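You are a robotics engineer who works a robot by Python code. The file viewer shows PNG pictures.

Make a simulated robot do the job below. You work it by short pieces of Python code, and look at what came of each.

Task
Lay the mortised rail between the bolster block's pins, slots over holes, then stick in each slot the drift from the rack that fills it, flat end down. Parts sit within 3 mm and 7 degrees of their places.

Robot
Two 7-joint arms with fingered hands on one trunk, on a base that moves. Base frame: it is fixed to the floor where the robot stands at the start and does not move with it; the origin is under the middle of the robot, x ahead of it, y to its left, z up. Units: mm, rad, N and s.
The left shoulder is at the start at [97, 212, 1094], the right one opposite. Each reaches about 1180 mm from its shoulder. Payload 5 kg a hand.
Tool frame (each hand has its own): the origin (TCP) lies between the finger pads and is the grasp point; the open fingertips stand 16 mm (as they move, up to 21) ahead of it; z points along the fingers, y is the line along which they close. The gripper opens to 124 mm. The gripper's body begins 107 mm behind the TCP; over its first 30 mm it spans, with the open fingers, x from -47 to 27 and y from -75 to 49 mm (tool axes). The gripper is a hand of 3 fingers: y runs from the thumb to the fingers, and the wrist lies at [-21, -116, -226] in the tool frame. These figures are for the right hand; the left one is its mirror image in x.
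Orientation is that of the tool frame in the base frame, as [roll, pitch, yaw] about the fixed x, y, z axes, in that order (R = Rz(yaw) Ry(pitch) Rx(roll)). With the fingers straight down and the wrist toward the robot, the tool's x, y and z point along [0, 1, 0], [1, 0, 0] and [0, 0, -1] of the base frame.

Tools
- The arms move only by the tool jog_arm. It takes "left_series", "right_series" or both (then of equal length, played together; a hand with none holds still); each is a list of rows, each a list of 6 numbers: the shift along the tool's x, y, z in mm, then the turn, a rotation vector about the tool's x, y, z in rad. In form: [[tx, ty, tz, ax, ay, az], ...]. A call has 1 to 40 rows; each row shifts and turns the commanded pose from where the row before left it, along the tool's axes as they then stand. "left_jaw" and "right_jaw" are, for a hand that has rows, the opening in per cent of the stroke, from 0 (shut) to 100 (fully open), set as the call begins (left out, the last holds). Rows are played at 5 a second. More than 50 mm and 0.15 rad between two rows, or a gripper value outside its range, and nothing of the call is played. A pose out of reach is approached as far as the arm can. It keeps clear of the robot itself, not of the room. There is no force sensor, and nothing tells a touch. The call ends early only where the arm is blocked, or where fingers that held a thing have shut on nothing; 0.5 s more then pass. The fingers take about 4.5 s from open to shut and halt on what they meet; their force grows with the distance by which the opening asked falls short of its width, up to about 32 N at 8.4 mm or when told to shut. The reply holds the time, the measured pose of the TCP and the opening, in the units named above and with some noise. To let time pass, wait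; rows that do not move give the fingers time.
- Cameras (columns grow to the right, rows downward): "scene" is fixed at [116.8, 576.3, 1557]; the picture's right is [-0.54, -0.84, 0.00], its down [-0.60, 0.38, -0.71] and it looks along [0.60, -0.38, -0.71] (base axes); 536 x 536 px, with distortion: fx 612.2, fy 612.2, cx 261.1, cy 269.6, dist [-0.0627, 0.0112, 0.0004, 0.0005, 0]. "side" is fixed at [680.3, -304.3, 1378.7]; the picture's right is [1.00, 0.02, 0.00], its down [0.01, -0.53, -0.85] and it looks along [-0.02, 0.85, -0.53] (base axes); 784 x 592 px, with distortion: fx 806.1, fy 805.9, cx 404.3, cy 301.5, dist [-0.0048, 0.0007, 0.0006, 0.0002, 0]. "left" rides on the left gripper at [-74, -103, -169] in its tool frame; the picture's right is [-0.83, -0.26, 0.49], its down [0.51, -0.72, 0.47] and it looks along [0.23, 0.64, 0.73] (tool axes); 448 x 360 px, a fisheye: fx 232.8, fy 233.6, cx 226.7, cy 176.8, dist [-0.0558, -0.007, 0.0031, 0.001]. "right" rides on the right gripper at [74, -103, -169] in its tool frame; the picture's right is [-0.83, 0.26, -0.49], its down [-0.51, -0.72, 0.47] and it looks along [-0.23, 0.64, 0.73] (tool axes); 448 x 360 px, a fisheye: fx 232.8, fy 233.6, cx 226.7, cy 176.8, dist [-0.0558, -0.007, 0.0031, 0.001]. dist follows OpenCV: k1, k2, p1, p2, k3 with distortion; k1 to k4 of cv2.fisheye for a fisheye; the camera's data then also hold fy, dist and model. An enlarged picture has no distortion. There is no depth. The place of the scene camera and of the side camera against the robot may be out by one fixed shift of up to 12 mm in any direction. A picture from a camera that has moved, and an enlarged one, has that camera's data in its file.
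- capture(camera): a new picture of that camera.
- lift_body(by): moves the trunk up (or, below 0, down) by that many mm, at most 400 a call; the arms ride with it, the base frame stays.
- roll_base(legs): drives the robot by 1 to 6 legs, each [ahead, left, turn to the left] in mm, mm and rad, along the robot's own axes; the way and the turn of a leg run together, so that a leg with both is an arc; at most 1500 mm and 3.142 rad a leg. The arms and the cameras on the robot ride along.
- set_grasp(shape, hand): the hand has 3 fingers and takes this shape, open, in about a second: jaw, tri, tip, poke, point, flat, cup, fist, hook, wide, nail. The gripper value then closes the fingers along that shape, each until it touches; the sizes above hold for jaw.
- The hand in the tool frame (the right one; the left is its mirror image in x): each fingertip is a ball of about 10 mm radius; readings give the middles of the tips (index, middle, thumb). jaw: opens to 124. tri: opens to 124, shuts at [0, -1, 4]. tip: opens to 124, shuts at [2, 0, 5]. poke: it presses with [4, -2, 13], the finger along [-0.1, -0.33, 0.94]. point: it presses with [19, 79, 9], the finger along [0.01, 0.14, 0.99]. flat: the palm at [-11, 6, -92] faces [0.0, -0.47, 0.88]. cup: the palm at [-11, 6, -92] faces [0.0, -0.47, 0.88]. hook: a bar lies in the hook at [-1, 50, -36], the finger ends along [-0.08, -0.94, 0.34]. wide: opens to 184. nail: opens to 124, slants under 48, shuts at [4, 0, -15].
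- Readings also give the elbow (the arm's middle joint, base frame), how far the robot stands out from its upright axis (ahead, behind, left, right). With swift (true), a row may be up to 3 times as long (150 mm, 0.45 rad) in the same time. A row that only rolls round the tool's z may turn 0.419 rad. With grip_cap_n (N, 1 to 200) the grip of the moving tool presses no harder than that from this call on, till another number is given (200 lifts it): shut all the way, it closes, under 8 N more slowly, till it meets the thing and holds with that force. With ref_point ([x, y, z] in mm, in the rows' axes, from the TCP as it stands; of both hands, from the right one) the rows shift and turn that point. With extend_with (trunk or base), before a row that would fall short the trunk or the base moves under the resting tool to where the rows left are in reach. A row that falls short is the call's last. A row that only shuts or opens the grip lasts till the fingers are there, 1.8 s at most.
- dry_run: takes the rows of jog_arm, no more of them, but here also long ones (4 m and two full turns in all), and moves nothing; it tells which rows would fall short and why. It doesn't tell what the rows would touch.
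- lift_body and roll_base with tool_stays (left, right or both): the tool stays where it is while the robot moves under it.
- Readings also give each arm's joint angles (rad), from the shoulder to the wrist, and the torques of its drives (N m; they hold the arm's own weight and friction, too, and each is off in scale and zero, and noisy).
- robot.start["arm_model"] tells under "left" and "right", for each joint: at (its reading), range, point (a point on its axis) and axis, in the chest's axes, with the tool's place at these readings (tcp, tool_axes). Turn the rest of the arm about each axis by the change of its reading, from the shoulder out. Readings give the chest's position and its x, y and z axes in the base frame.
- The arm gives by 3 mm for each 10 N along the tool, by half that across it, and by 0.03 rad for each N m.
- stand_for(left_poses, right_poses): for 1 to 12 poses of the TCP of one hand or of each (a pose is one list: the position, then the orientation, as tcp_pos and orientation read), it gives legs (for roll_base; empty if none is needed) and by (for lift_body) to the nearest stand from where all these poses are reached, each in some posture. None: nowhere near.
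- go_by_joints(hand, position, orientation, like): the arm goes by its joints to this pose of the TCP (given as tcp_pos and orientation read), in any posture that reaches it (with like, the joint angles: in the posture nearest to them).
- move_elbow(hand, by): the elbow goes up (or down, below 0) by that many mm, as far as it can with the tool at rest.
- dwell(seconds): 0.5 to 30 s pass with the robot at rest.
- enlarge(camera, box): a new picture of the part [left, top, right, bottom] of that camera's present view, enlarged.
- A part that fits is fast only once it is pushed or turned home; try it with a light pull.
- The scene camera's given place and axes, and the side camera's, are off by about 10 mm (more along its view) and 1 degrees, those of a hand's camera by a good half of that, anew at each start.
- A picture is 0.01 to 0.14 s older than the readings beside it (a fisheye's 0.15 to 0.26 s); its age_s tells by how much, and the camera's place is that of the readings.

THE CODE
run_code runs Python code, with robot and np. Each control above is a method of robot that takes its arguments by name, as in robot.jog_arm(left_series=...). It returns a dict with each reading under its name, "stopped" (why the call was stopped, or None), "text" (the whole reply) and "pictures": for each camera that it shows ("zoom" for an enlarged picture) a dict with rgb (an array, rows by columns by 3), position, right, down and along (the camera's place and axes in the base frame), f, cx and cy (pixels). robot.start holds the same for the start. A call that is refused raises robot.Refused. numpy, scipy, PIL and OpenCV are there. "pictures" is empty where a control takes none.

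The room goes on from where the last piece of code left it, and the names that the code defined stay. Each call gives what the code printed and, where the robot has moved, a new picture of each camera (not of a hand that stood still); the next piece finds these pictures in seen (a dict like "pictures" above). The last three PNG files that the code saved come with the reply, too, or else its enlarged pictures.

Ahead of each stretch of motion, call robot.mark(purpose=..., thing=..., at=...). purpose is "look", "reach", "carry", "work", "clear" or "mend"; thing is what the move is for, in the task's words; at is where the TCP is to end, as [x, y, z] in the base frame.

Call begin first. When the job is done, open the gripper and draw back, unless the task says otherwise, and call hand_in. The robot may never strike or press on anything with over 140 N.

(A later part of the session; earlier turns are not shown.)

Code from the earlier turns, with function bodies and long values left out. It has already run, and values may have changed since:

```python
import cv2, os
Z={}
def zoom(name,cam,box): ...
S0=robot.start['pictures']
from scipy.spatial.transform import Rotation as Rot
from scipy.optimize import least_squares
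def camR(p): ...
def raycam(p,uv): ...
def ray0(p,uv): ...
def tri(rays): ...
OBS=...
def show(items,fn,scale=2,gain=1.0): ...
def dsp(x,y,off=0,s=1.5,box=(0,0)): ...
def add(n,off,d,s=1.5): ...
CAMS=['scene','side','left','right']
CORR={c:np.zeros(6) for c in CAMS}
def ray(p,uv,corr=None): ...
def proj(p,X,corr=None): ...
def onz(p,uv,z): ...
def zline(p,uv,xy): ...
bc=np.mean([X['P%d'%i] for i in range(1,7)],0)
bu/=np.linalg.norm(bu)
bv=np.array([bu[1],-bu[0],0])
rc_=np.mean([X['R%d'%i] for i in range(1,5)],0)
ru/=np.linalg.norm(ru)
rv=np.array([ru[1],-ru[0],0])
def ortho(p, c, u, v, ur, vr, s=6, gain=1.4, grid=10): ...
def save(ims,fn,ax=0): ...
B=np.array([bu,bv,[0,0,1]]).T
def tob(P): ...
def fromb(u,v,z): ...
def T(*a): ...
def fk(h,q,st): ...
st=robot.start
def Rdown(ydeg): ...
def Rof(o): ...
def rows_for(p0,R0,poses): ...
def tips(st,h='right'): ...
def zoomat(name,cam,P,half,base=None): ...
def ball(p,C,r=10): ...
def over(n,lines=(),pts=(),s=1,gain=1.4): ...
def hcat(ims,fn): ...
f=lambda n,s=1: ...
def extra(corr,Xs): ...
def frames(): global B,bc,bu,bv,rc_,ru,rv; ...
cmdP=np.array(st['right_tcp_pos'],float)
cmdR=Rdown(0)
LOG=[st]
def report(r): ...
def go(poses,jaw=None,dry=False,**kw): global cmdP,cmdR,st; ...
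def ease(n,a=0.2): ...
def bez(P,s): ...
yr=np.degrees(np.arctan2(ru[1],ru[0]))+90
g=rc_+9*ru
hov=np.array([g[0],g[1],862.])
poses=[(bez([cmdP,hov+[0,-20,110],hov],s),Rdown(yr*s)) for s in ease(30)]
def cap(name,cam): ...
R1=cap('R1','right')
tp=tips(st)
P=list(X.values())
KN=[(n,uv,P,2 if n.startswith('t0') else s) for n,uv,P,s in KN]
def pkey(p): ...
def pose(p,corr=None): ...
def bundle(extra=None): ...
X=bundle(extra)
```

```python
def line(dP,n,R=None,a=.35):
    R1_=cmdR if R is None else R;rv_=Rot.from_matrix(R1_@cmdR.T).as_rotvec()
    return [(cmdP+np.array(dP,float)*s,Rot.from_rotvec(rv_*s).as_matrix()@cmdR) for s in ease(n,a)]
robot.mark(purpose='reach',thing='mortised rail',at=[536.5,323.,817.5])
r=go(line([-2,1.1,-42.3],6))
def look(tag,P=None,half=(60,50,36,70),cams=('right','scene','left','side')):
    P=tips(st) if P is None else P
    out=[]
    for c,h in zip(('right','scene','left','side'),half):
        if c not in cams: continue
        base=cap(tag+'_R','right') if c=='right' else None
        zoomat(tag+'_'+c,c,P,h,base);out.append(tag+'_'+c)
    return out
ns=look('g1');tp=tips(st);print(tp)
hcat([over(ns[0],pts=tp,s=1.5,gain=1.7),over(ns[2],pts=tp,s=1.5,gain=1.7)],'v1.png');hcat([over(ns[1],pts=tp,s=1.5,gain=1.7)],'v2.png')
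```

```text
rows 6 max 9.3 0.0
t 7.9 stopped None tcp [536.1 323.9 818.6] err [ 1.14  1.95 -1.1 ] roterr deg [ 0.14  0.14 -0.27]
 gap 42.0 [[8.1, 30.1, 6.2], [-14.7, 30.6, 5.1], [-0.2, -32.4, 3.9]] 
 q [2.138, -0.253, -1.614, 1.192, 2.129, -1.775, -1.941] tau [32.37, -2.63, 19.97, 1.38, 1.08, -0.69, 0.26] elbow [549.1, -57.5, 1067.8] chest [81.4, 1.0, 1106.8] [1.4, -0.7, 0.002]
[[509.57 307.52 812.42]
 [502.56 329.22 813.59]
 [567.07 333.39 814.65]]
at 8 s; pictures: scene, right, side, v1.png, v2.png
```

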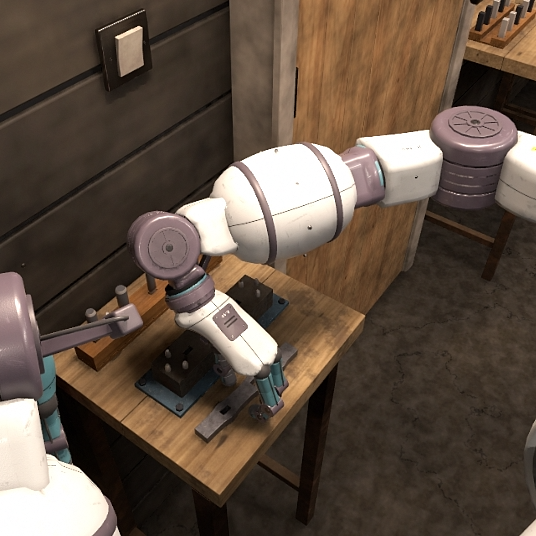

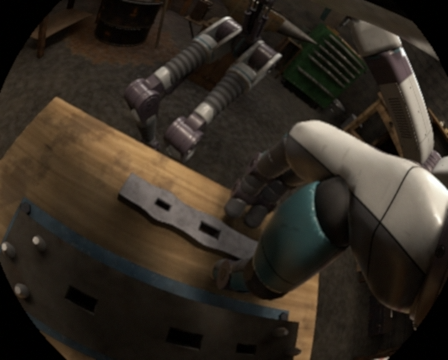

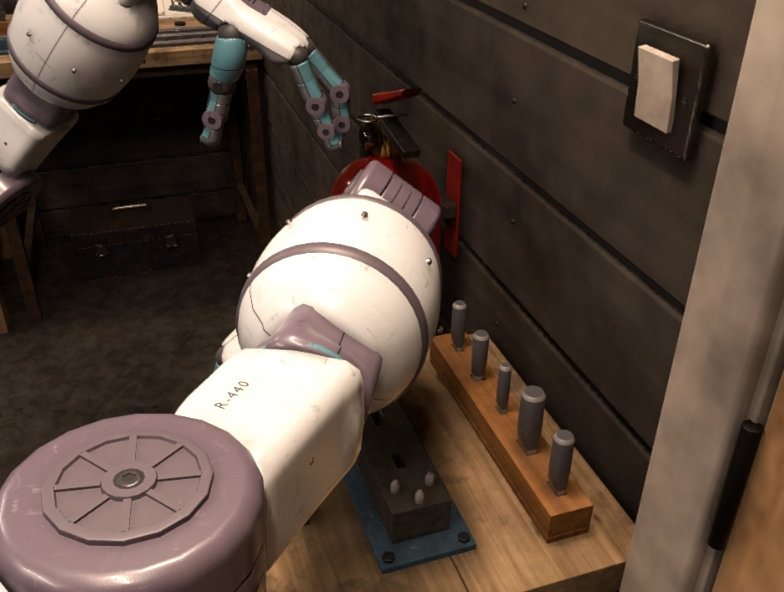

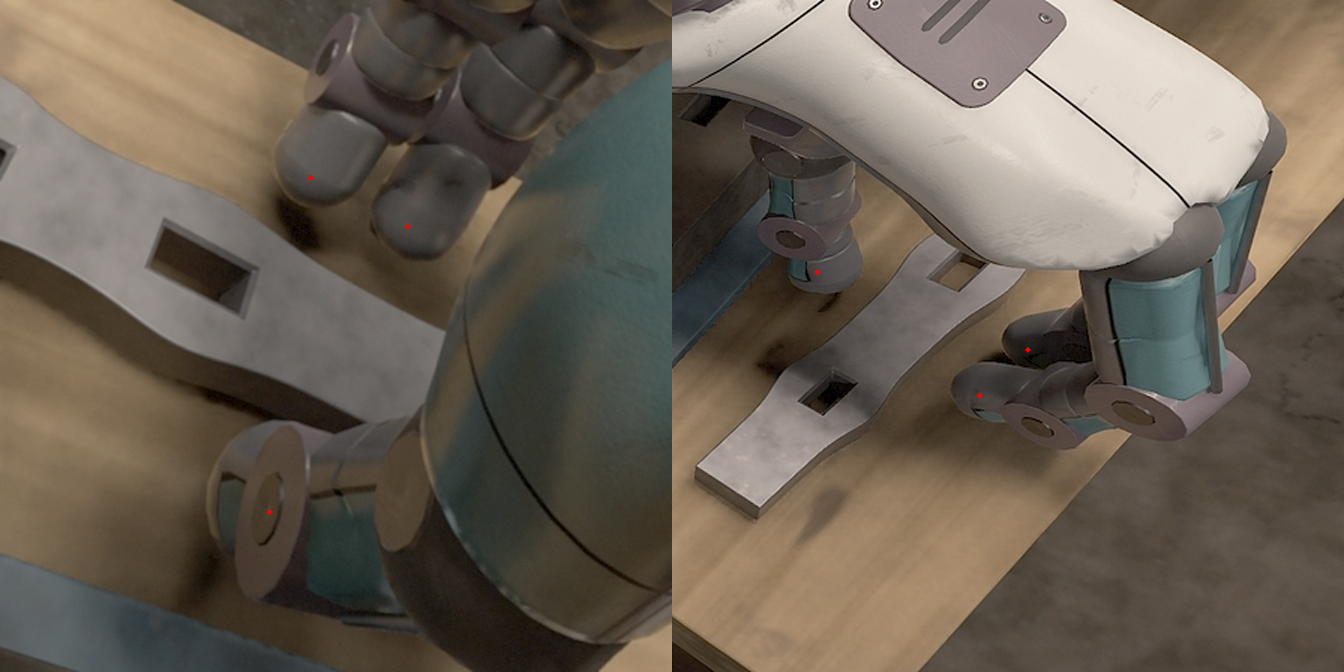

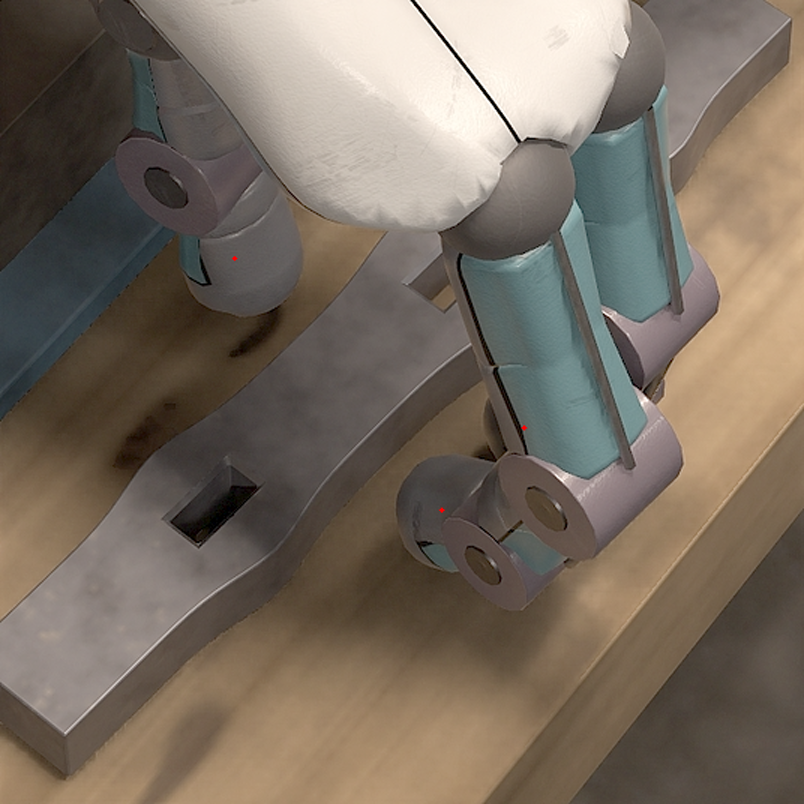

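```python
CAMT=np.array([74,-103,-169.])
def camtcp(p,s=None):
    s=s or st
    return np.array(p['position'])-Rof(s['right_orientation'])@CAMT
print(camtcp(Z['g1_R']),fk('right',st['right_joint angles'],st)[0])
ps=line([0.3,0,-1.5],1)
r=go(ps+[ps[-1]]*5,jaw=0)
ns=look('g2');tp=tips(st);print(tp,camtcp(Z['g2_R']),fk('right',st['right_joint angles'],st)[0])
def rail_lines(c,u,v,w=np.array([0,0,1.])):
    L=[]
    def rect(u0,u1,v0,v1,z=0): return np.array([c+a*u+b*v+z*w for a,b in((u0,v0),(u1,v0),(u1,v1),(u0,v1),(u0,v0))])
    L.append(rect(-99.5,99.5,-11.75,11.75))
    for uc,l,wd in((49.9,17.5,8.8),(-16,20.5,10.3),(-62,14.5,7.4)): L.append(rect(uc-l/2,uc+l/2,-wd/2,wd/2))
    return L
RL=rail_lines(rc_,ru,rv)
hcat([over(ns[0],RL,pts=tp,s=1.5,gain=1.7),over(ns[2],RL,pts=tp,s=1.5,gain=1.7)],'v1.png');hcat([over(ns[1],RL,pts=tp,s=1.5,gain=1.7)],'v2.png')
```

```text
[534.1  323.47 817.69] [536.13 323.86 819.7 ]
rows 6 max 1.5 0.0
t 9.5 stopped None tcp [537.7 323.7 817.3] err [ 2.44  1.75 -0.9 ] roterr deg [ 0.25  0.17 -0.27]
 gap 19.1 [[9.0, 18.4, 5.2], [-16.0, 19.2, 3.6], [-0.2, -20.7, 2.8]] 
 q [2.136, -0.251, -1.616, 1.19, 2.128, -1.773, -1.943] tau [32.49, -4.4, 20.01, 0.3, 1.4, -0.95, 0.18] elbow [549.1, -59.0, 1064.1] chest [81.8, 1.0, 1106.8] [1.4, -0.7, 0.002]
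[[522.64 309.82 812.08]
 [514.71 333.54 813.81]
 [557.47 329.84 814.47]] [537.31 323.39 816.84] [538.04 323.01 817.51]
at 9 s; pictures: scene, right, side, v1.png, v2.png
```

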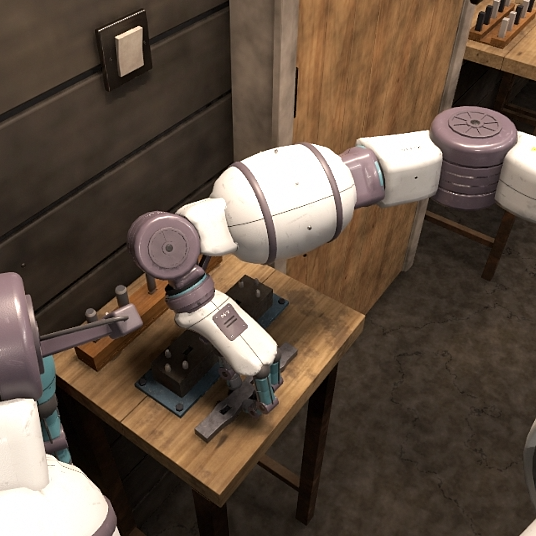

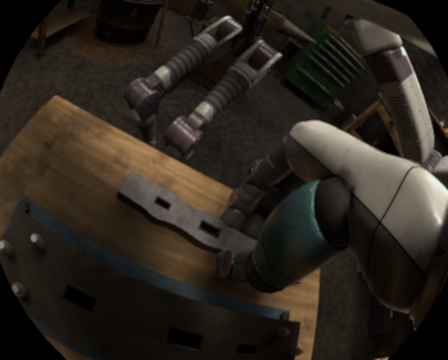

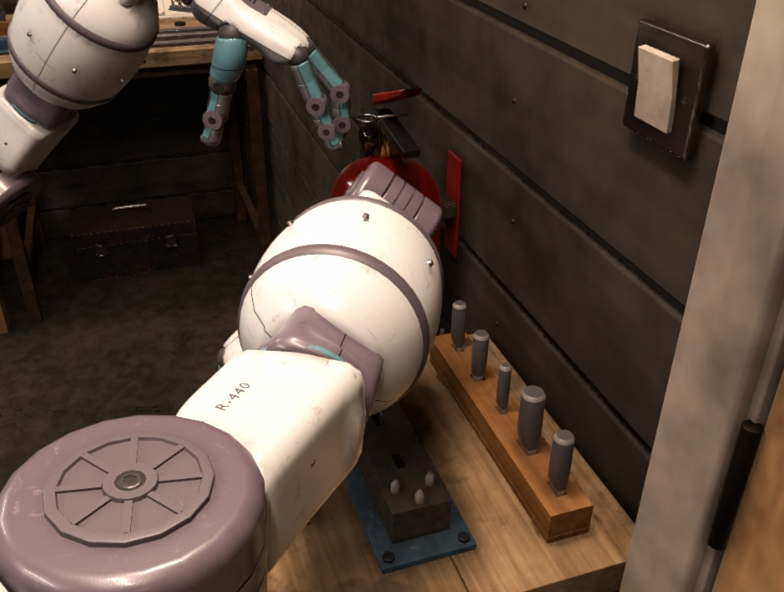

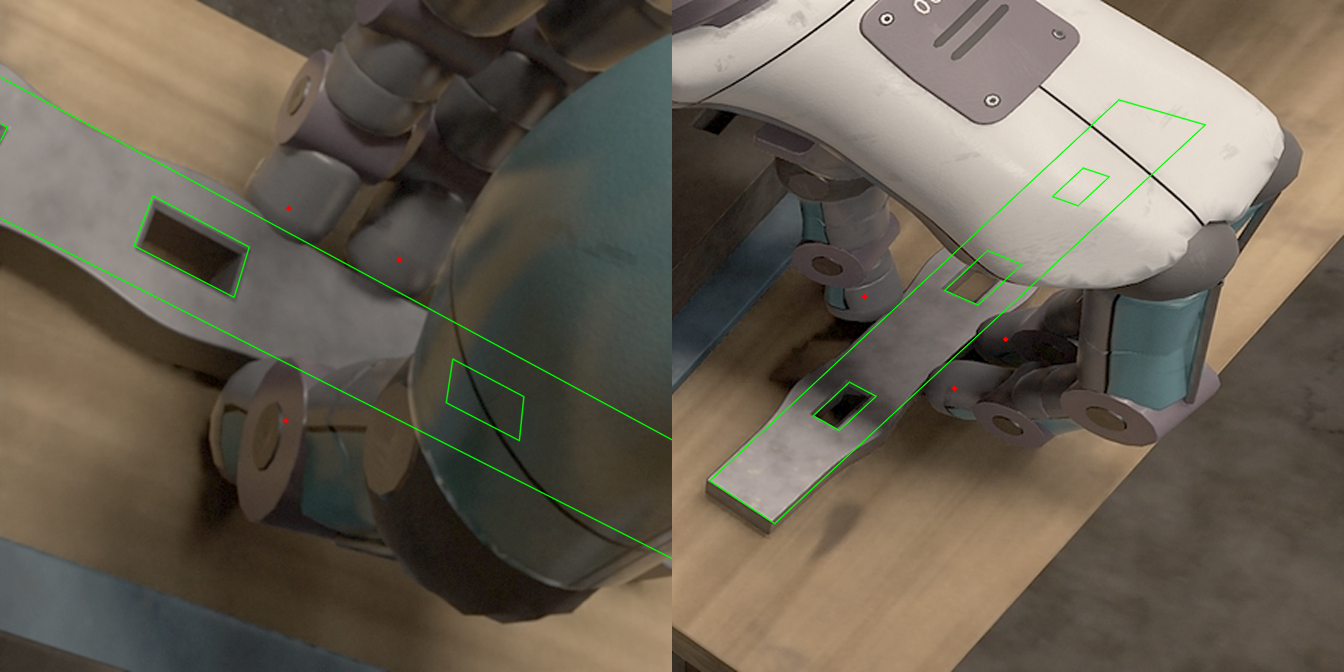

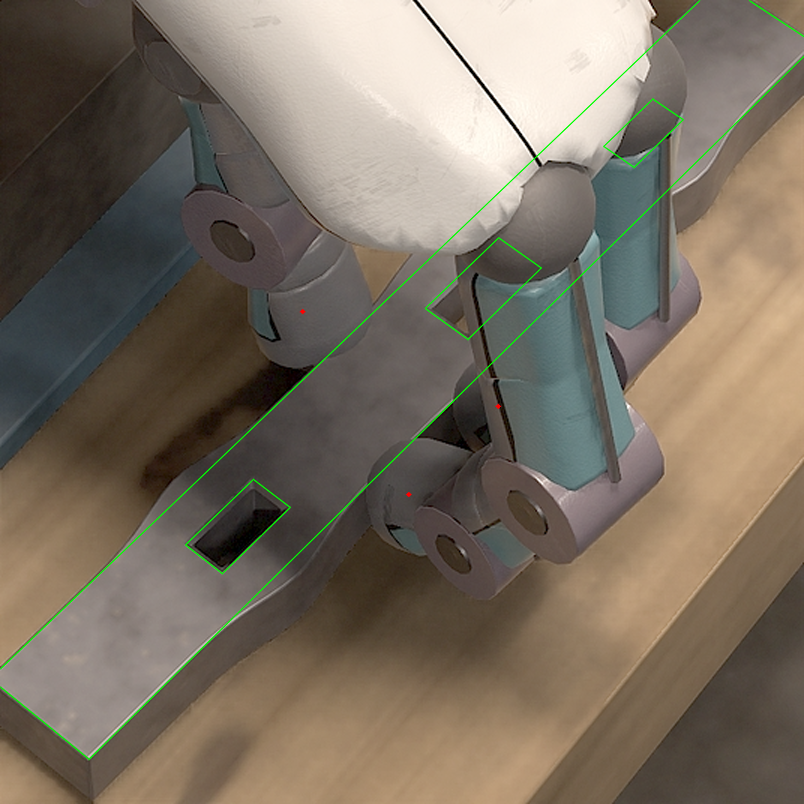

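```python
e_=bc-9*bu
robot.mark(purpose='carry',thing='mortised rail',at=[float(e_[0]),float(e_[1]),862.5])
G_cmd=(cmdP.copy(),cmdR.copy())
r=go(line([0,0,30],5))
ns=look('g3',half=(90,65,45,70));tp=tips(st);print(tp,camtcp(Z['g3_R']),fk('right',st['right_joint angles'],st)[0])
RL=rail_lines(rc_+[0,0,30],ru,rv)
hcat([over(ns[0],RL,pts=tp,s=1.5,gain=1.7),over(ns[2],RL,pts=tp,s=1.5,gain=1.7)],'v1.png');hcat([over(ns[1],RL,pts=tp,s=1.5,gain=1.7)],'v2.png')
```

```text
rows 5 max 7.9 0.0
t 10.8 stopped None tcp [535.7 321.3 846.2] err [ 0.44 -0.65 -2.  ] roterr deg [ 0.26  0.12 -0.27]
 gap 17.5 [[8.5, 18.0, 5.1], [-15.3, 18.6, 3.1], [-0.2, -20.7, 2.8]] 
 q [2.169, -0.248, -1.592, 1.203, 2.157, -1.792, -1.923] tau [34.44, -2.65, 21.07, 0.19, 1.7, -0.81, 0.24] elbow [552.4, -60.4, 1084.5] chest [81.7, 1.0, 1107.2] [1.4, -0.7, 0.002]
[[520.88 308.02 841.07]
 [513.49 330.64 843.19]
 [555.47 327.44 843.39]] [534.67 323.44 846.23] [535.66 322.62 846.62]
at 11 s; pictures: scene, right, side, v1.png, v2.png
```

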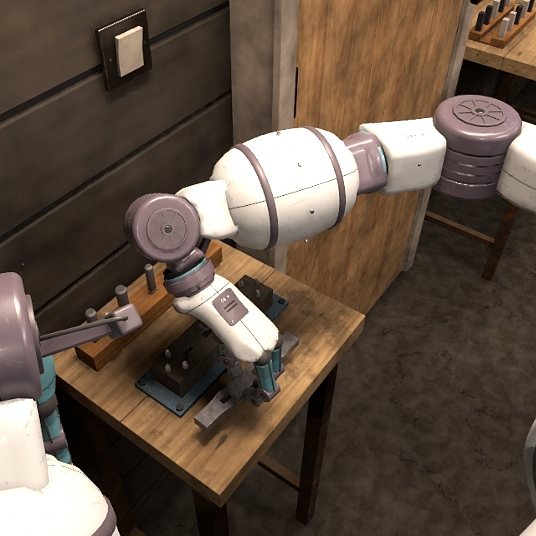

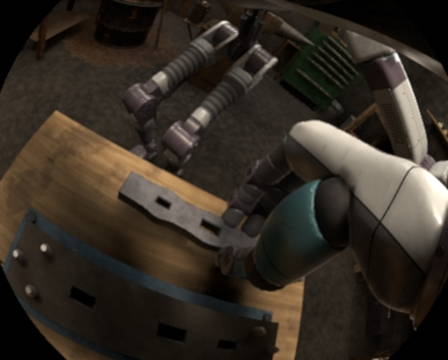

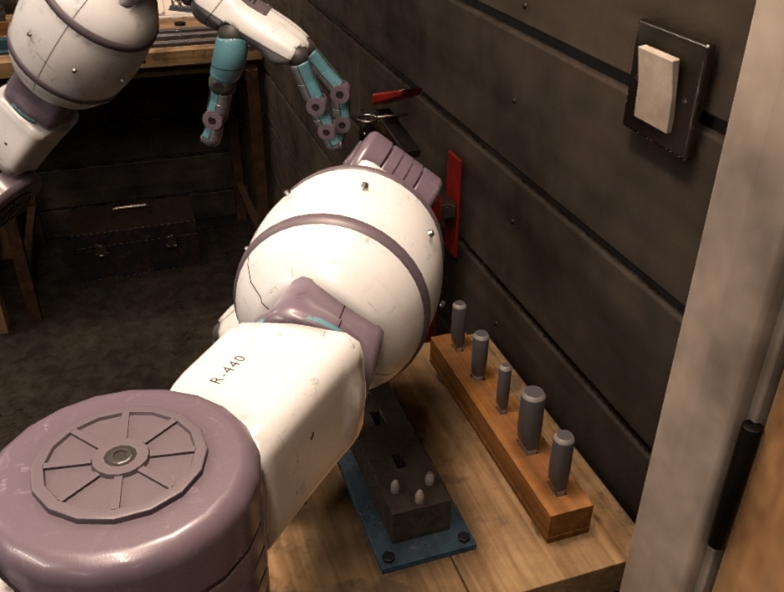

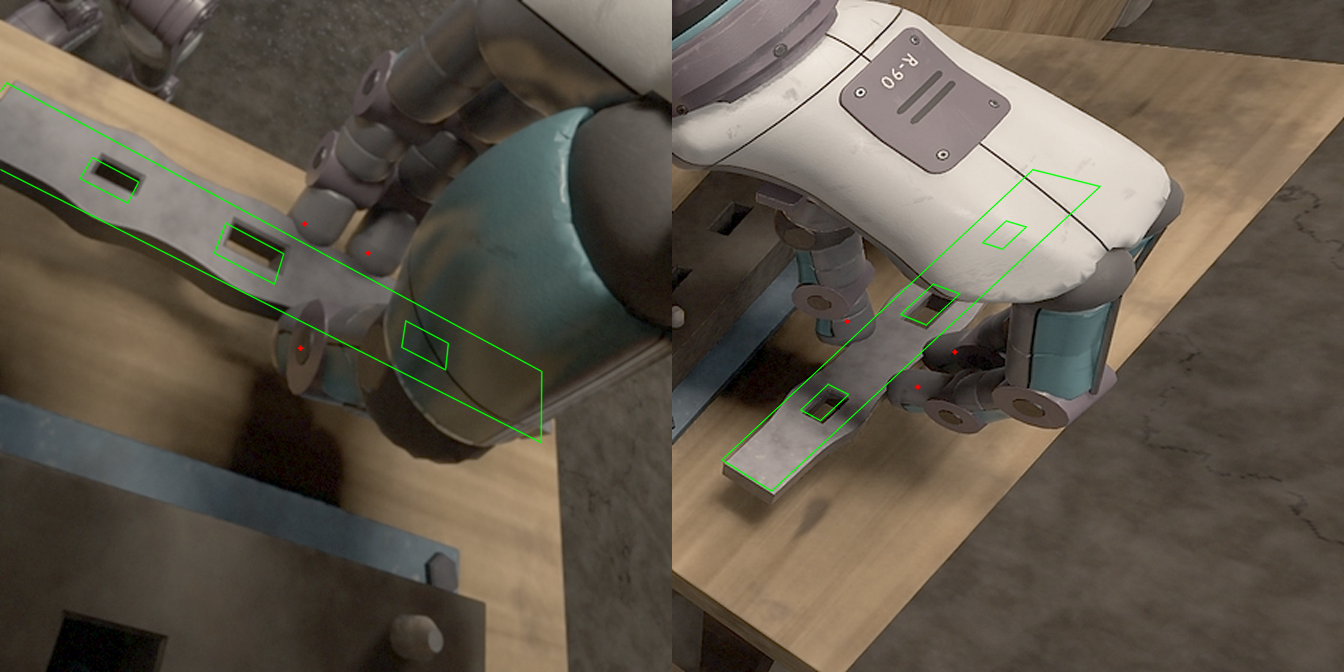

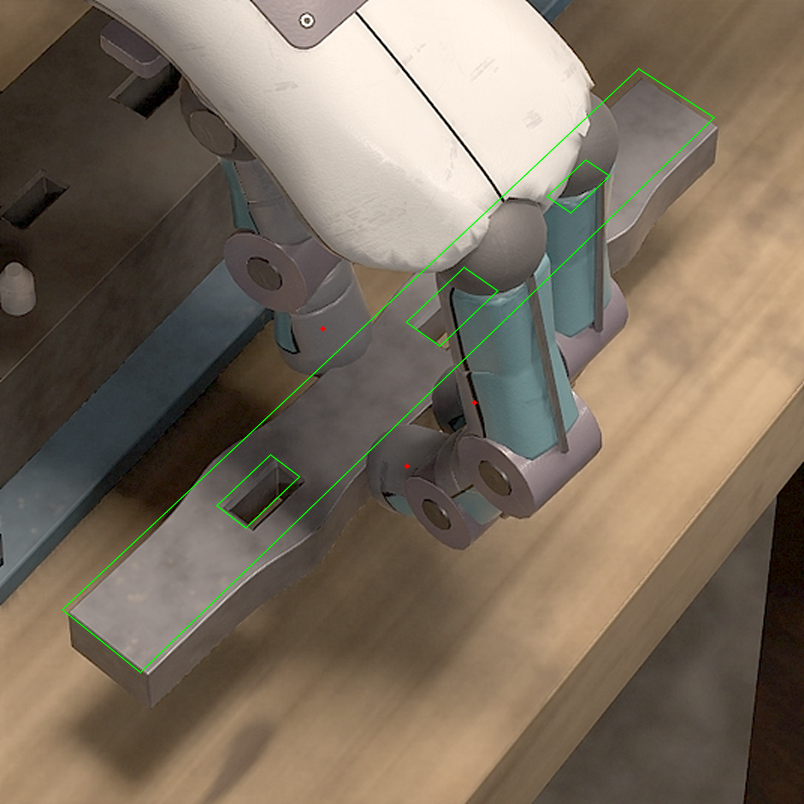

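```python
def warp_to(src,dst):
    a,b=Z[src],Z[dst];s=b['f']/a['f']
    M=np.array([[s,0,b['cx']-s*a['cx']],[0,s,b['cy']-s*a['cy']]])
    return cv2.warpAffine(np.ascontiguousarray(a['rgb']),M,b['rgb'].shape[1::-1],flags=cv2.INTER_CUBIC)
def cmp(src,dst,s=2):
    A=cv2.cvtColor(warp_to(src,dst),cv2.COLOR_RGB2GRAY);Bq=cv2.cvtColor(np.ascontiguousarray(Z[dst]['rgb']),cv2.COLOR_RGB2GRAY)
    im=np.dstack([A,Bq,Bq]);im=np.clip(255*(im/255.)**(1/1.6),0,255).astype(np.uint8)
    return cv2.resize(im,None,fx=s,fy=s,interpolation=cv2.INTER_CUBIC)
zoomat('g3b','right',tp,60,Z['g3_R'])
hcat([cmp('g2_right','g3b')],'v1.png')
```

```text
at 11 s; pictures: v1.png
```

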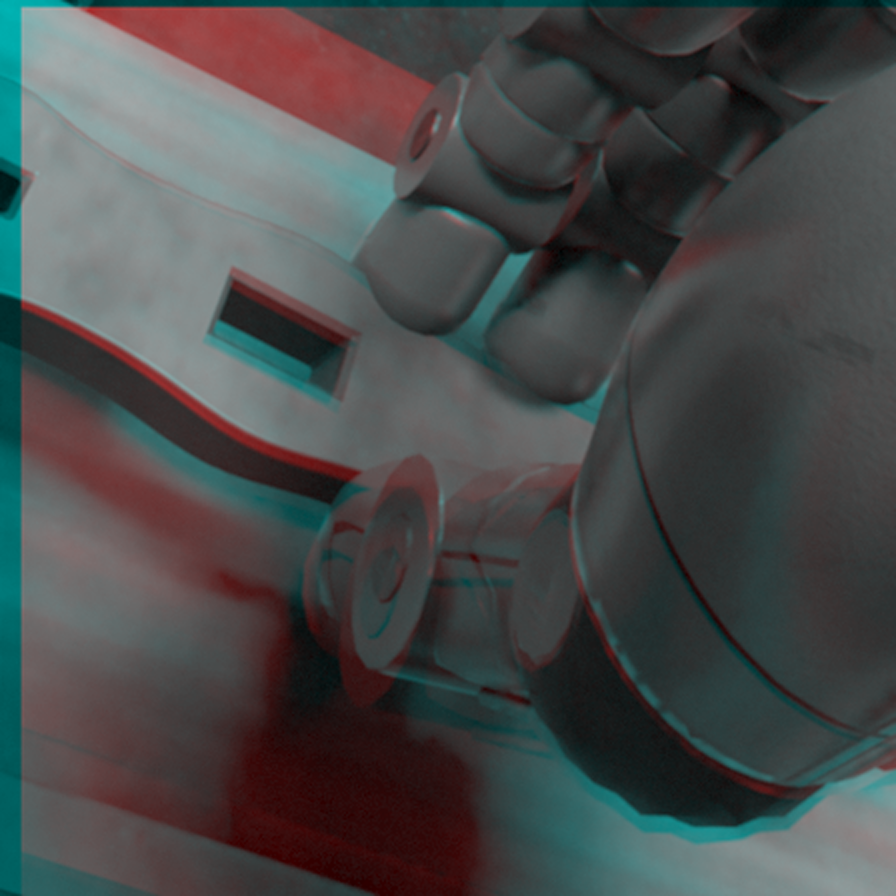

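```python
yb=np.degrees(np.arctan2(bu[1],bu[0]))-90
e_=bc-8.8*bu;tgt=np.array([e_[0]-.7,e_[1]-.9,886.])
p0=cmdP.copy()
ss=ease(34,.15)
def sm(s,a,b): t=np.clip((s-a)/(b-a),0,1);return np.interp(t,np.linspace(0,1,101),np.r_[0,ease(100,.15)])
poses=[]
for t in (np.arange(34)+1)/34:
    s=sm(t,.07,1);p=p0+(tgt-p0)*sm(t,.12,1);p[2]=p0[2]+(900-p0[2])*sm(t,0,.22)+(tgt[2]-900)*sm(t,.7,1)
    poses.append((p,Rdown(yr+(yb-yr)*s)))
poses.append(poses[-1])
if go(poses,dry=True):
    r=go(poses)
    zoom('h1_side_far','side',[300,330,430,430]);zoom('h1_side_near','side',[345,420,475,520])
    zoom('h1_scene_L','scene',[135,305,225,395]);zoom('h1_scene_R','scene',[205,240,295,330])
    RL=rail_lines(bc+[0,0,13.5+21.5],-bu,-bv)
    hcat([over('h1_side_far',RL),over('h1_side_near',RL)],'v1.png');hcat([over('h1_scene_L',RL,s=1.4),over('h1_scene_R',RL,s=1.4)],'v2.png')
```

```text
rows 35 max 8.0 0.109
every row is in reach
right fingertips at the last pose, as now bent (base frame): [[662.0, 315.0, 881.0], [671.0, 294.0, 882.0], [629.0, 294.0, 883.0]]
rows 35 max 8.0 0.109
t 17.9 stopped None tcp [647.  299.4 886.1] err [ 0.46 -1.12  0.1 ] roterr deg [-0.14  0.04 -0.09]
 gap 17.5 [[8.5, 18.0, 5.1], [-15.3, 18.6, 3.1], [1.0, -19.7, 3.0]] 
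 q [2.545, 0.01, -1.868, 1.777, 1.18, -1.136, 1.567] tau [33.71, 6.92, 22.32, -4.62, -1.95, 0.13, 0.1] elbow [548.9, -180.9, 1250.5] chest [81.5, 1.1, 1107.1] [1.4, -0.7, 0.002]
h1_side_far 4764.0 624.2 -168.3 (591, 784, 3)
h1_side_near 4767.9 358.5 -701.2 (591, 784, 3)
h1_scene_L 3619.2 749.3 -209.3 (536, 536, 3)
h1_scene_R 3642.8 334.1 176.3 (536, 536, 3)
at 18 s; pictures: scene, right, side, v1.png, v2.png
```

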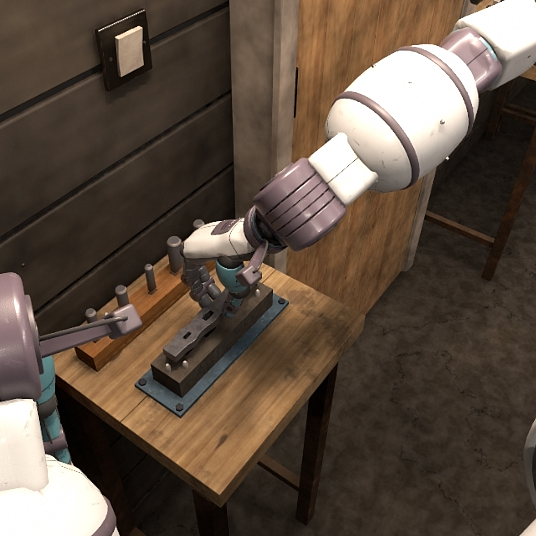

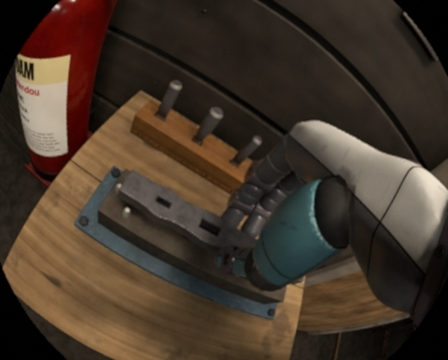

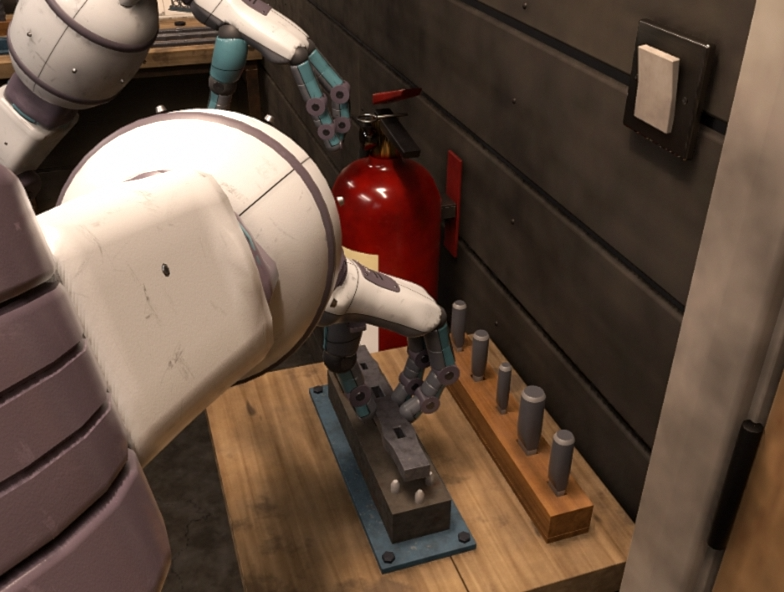

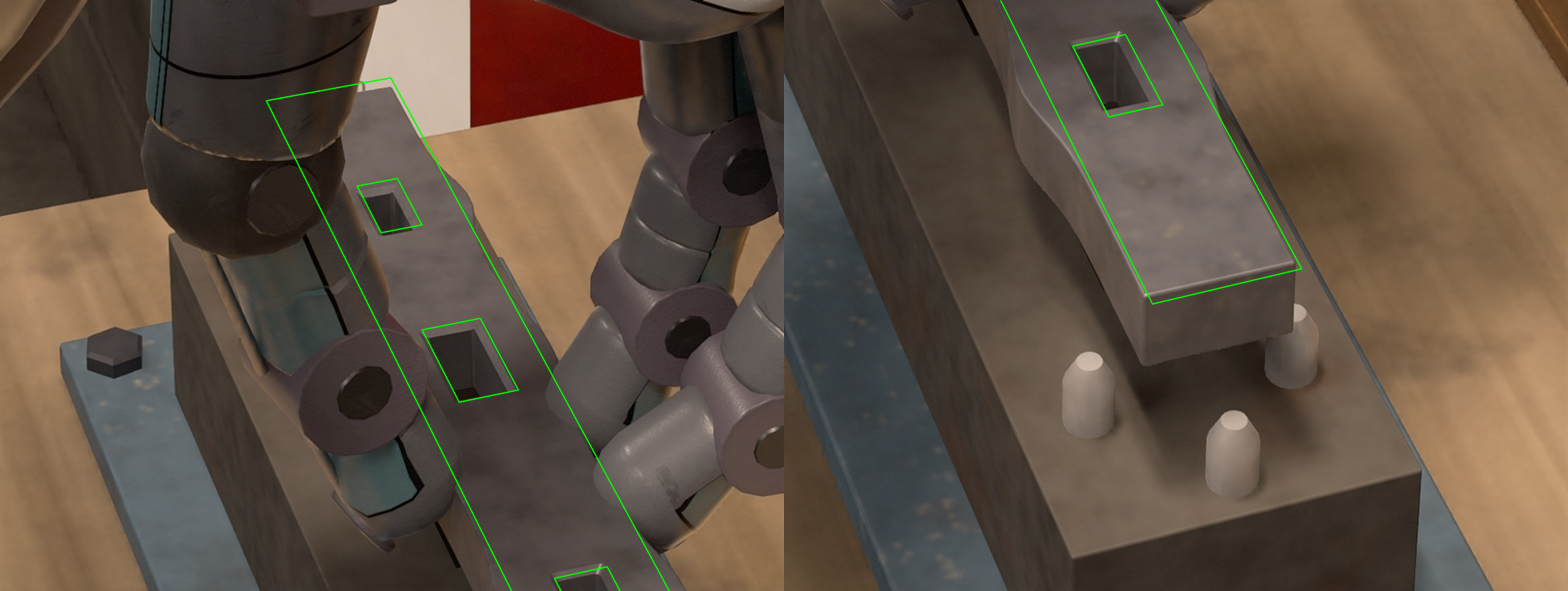

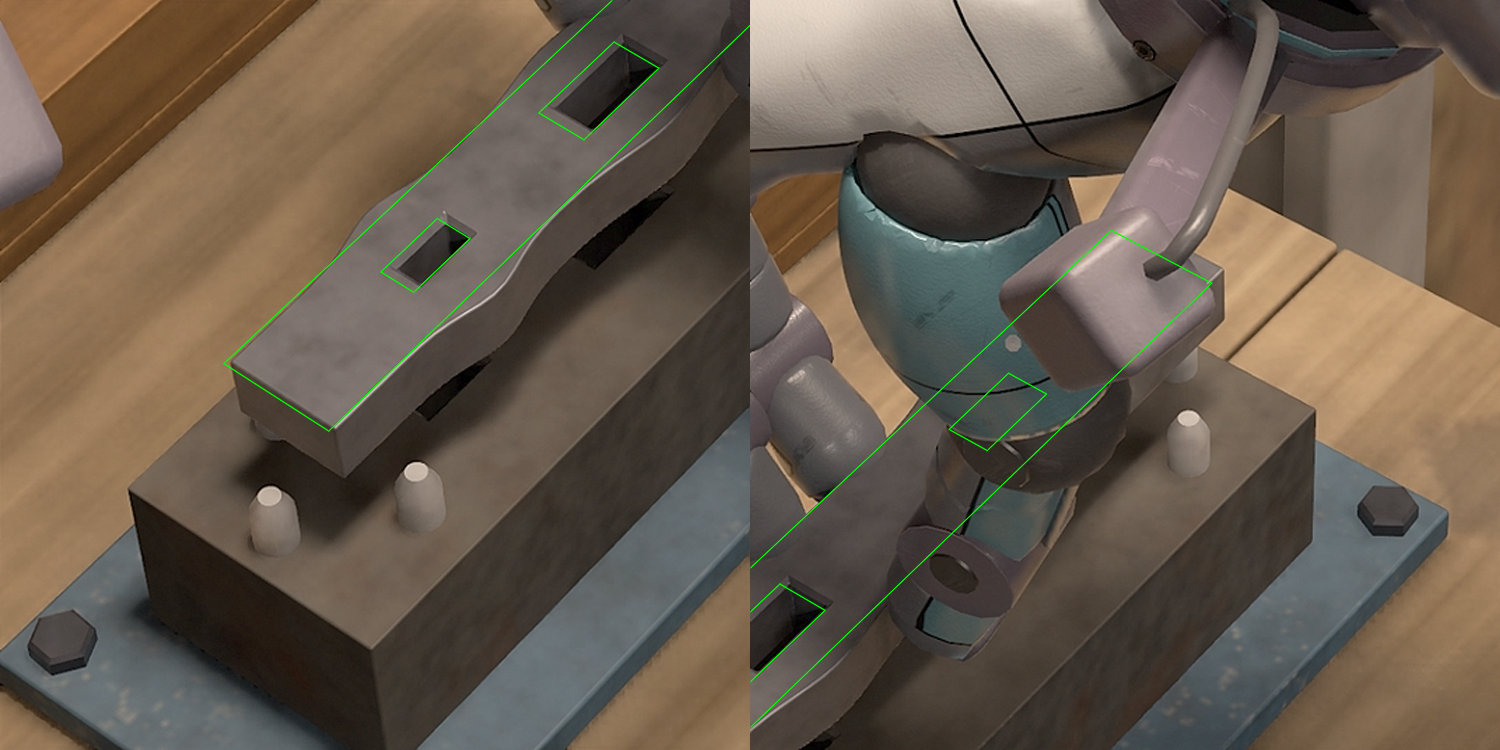

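```python
cap('h1_R','right');zoomat('h1_r','right',[bc+80*bu+[0,0,25]],52,Z['h1_R'])
zoomat('h1_l','left',[bc+80*bu+[0,0,25]],30)
hcat([over('h1_side_far'),over('h1_side_near')],'v1.png');hcat([over('h1_scene_L',s=1.5)],'v2.png');hcat([over('h1_r',s=1.5),over('h1_l',s=1.5)],'v3.png')
```

```text
at 18 s; pictures: v1.png, v2.png, v3.png
```

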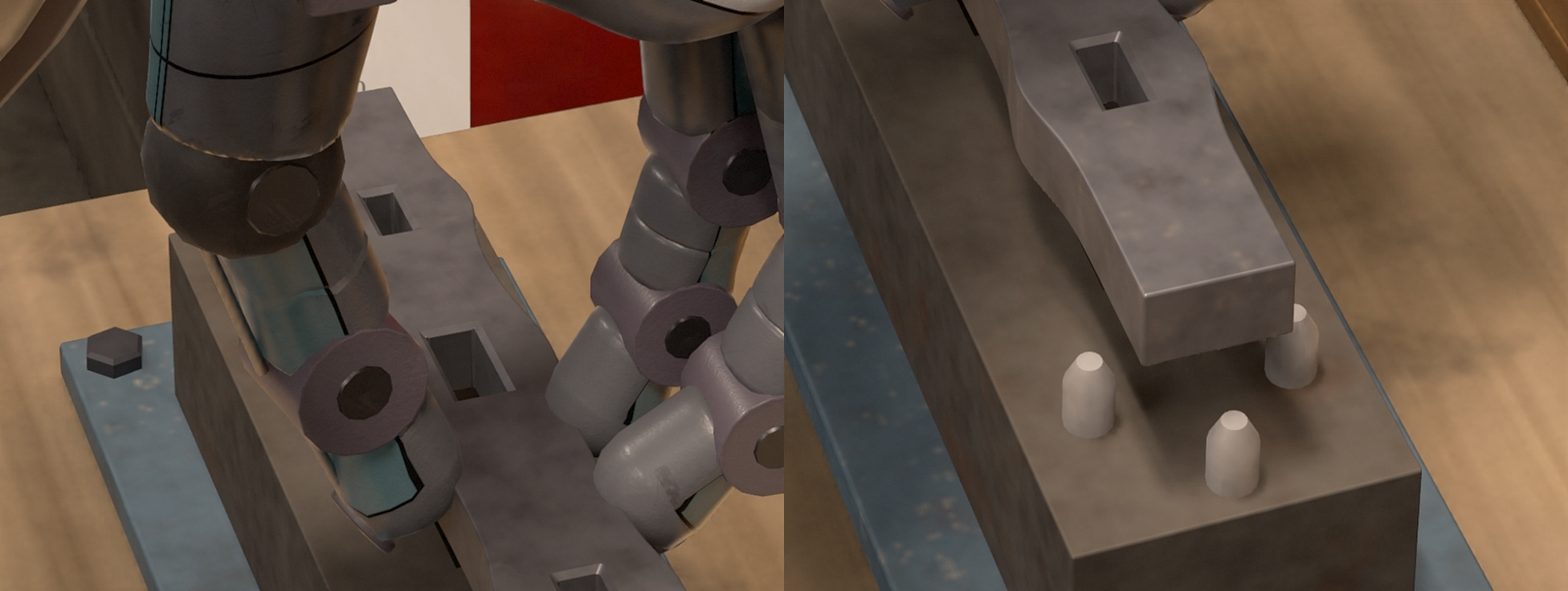

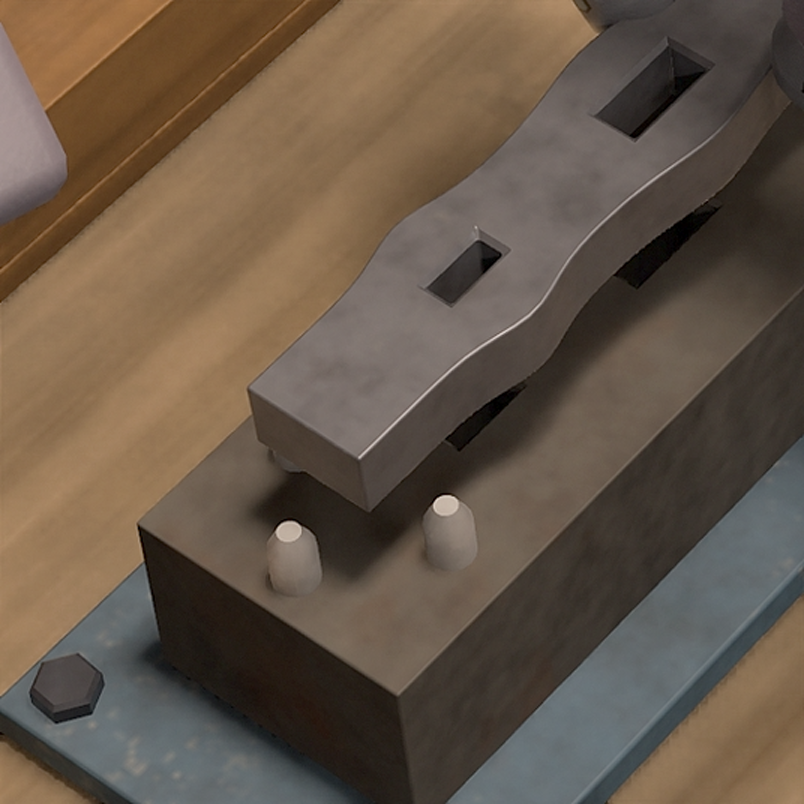

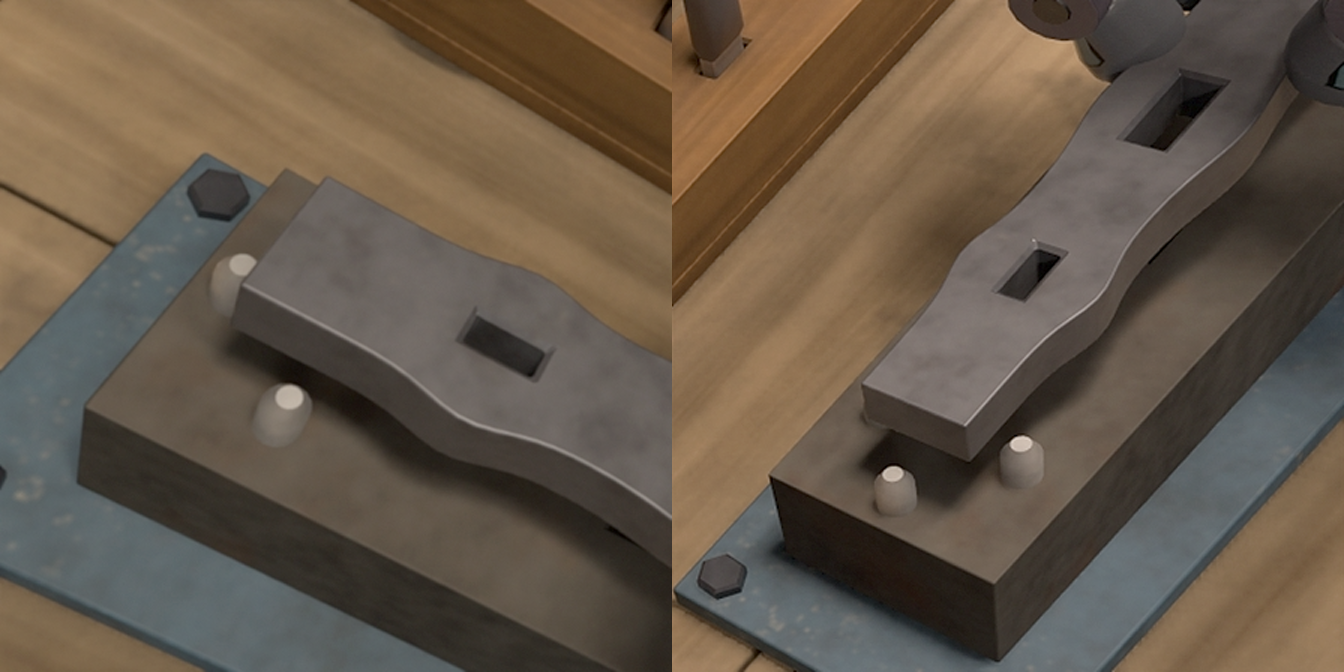

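```python
def fitpose(obs,x0,prior=None):
    rs=[(ray(n,uv),np.array(m,float)) for n,uv,m in obs]
    def res(x):
        R=B@Rot.from_rotvec(x[3:]).as_matrix();c=fromb(*x[:3])
        r=np.concatenate([np.cross(c+R@m-o,d) for (o,d),m in rs])
        return r if prior is None else np.r_[r,(x-x0)*prior]
    s=least_squares(res,x0);print('pose(u,v,z)',s.x[:3],'rot',np.degrees(s.x[3:]),'res',np.linalg.norm(s.fun[:3*len(rs)].reshape(-1,3),axis=1));return s.x
L_,W_=99.5,11.75
obs=[('h1_side_far',(391,87),(L_,W_,0)),('h1_side_far',(413,230),(54.75,3.7,0)),('h1_side_far',(516,391),(5.75,5.15,0)),('h1_side_far',(456,402),(5.75,-5.15,0)),
('h1_side_near',(1143-784,295),(-L_,-W_,0)),('h1_side_near',(1294-784,262),(-L_,W_,0)),('h1_side_near',(1143-784,366),(-L_,-W_,-13.5)),('h1_side_near',(1070-784,41),(-41.15,-4.4,0)),('h1_side_near',(1122-784,30),(-41.15,4.4,0)),
('h1_scene_L',dsp(248,389),(L_,W_,0)),('h1_scene_L',dsp(360,460),(L_,-W_,0)),('h1_scene_L',dsp(369,513),(L_,-W_,-13.5)),('h1_scene_L',dsp(476,227),(54.75,3.7,0)),('h1_scene_L',dsp(511,249),(54.75,-3.7,0)),('h1_scene_L',dsp(668,37),(5.75,5.15,0)),('h1_scene_L',dsp(714,65),(5.75,-5.15,0)),
('h1_l',dsp(863,382,672),(L_,W_,0)),('h1_l',dsp(966,425,672),(L_,-W_,0)),('h1_l',dsp(1034,239,672),(54.75,3.7,0)),('h1_l',dsp(1231,79,672),(5.75,-5.15,0))]
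x=fitpose(obs,np.array([0,0,881,0,0,0.]))
for n,uv,k in(('h1_scene_L',dsp(288,531),'P1'),('h1_scene_L',dsp(445,505),'P2'),('h1_l',dsp(892,473,672),'P1'),('h1_l',dsp(1021,443,672),'P2'),('h1_side_near',(1234-784,420),'P4'),('h1_side_near',(1089-784,361),'P5'),('h1_r',dsp(289,397),'P2')):
    print(n,k,tob(onz(n,uv,X[k][2]))-tob(X[k]))
Rr=B@Rot.from_rotvec(x[3:]).as_matrix()
for m in((L_,0,0),(-L_,0,0),(0,W_,0),(0,-W_,0)):print(tob(fromb(*x[:3])+Rr@m))
print(tob(camtcp(Z['h1_R'])),tob(fk('right',st['right_joint angles'],st)[0]),tob(st['right_tcp_pos']),tob(cmdP))
```

```text
pose(u,v,z) [ -1.32  -1.17 881.94] rot [-0.5   1.2   0.18] res [0.53 0.91 0.36 0.27 0.41 0.34 0.38 0.49 0.34 0.38 0.42 0.5  0.78 0.67 0.28 0.36 1.29 1.26 0.38 0.14]
h1_scene_L P1 [-0.17  0.37  0.  ]
h1_scene_L P2 [-0.22  0.27  0.  ]
h1_l P1 [0.01 0.26 0.  ]
h1_l P2 [-0.16 -0.01  0.  ]
h1_side_near P4 [-0.02 -0.07  0.  ]
h1_side_near P5 [ 0.06 -0.19  0.  ]
h1_r P2 [1.21 2.5  0.  ]
[ 98.15  -0.87 879.86]
[-100.8    -1.48  884.03]
[ -1.36  10.57 881.84]
[ -1.28 -12.92 882.04]
[ -8.38  -1.77 884.08] [ -9.67   0.2  885.62] [-10.6   -0.95 886.1 ] [ -9.39  -0.98 886.  ]
at 18 s; pictures: none, as the robot has not moved
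```

```python
from collections import defaultdict
G=defaultdict(list)
for n,uv,m in obs:G[m].append((n,uv))
for m,v in G.items():
    if len(v)>1: print(m,T(*v)[1:])
x2=fitpose([o for o in obs if abs(o[2][0])==L_],np.array([0,0,881,0,0,0.]))
print(Z['h1_l']['position'])
Rr=B@Rot.from_rotvec(x2[3:]).as_matrix();c=fromb(*x2[:3])
save([ortho(n,c,Rr[:,0],Rr[:,1],(-105,105),(-18,18),s=7) for n in('h1_side_far','h1_side_near','h1_scene_L','h1_l')]+[ortho('scene_rail',rc_,-ru,-rv,(-105,105),(-18,18),s=7)],'v1.png')
```

```text
(99.5, 11.75, 0) (array([ 98.14,  10.89, 879.38]), array([0.58, 0.54, 1.12]))
(54.75, 3.7, 0) (array([ 53.57,   2.34, 881.15]), array([0.64, 0.87, 0.3 ]))
(5.75, 5.15, 0) (array([  4.12,   4.22, 881.84]), array([0.07, 0.07]))
(5.75, -5.15, 0) (array([  4.4 ,  -6.14, 881.91]), array([0.1 , 0.2 , 0.29]))
(99.5, -11.75, 0) (array([103.45, -18.  , 889.77]), array([0.31, 0.31]))
pose(u,v,z) [ -1.3   -1.36 881.69] rot [0.05 1.23 0.26] res [0.58 0.2  0.1  0.1  0.49 0.67 0.53 1.16 1.06]
[ 398.5  513.  1213.2]
at 18 s; pictures: v1.png
```

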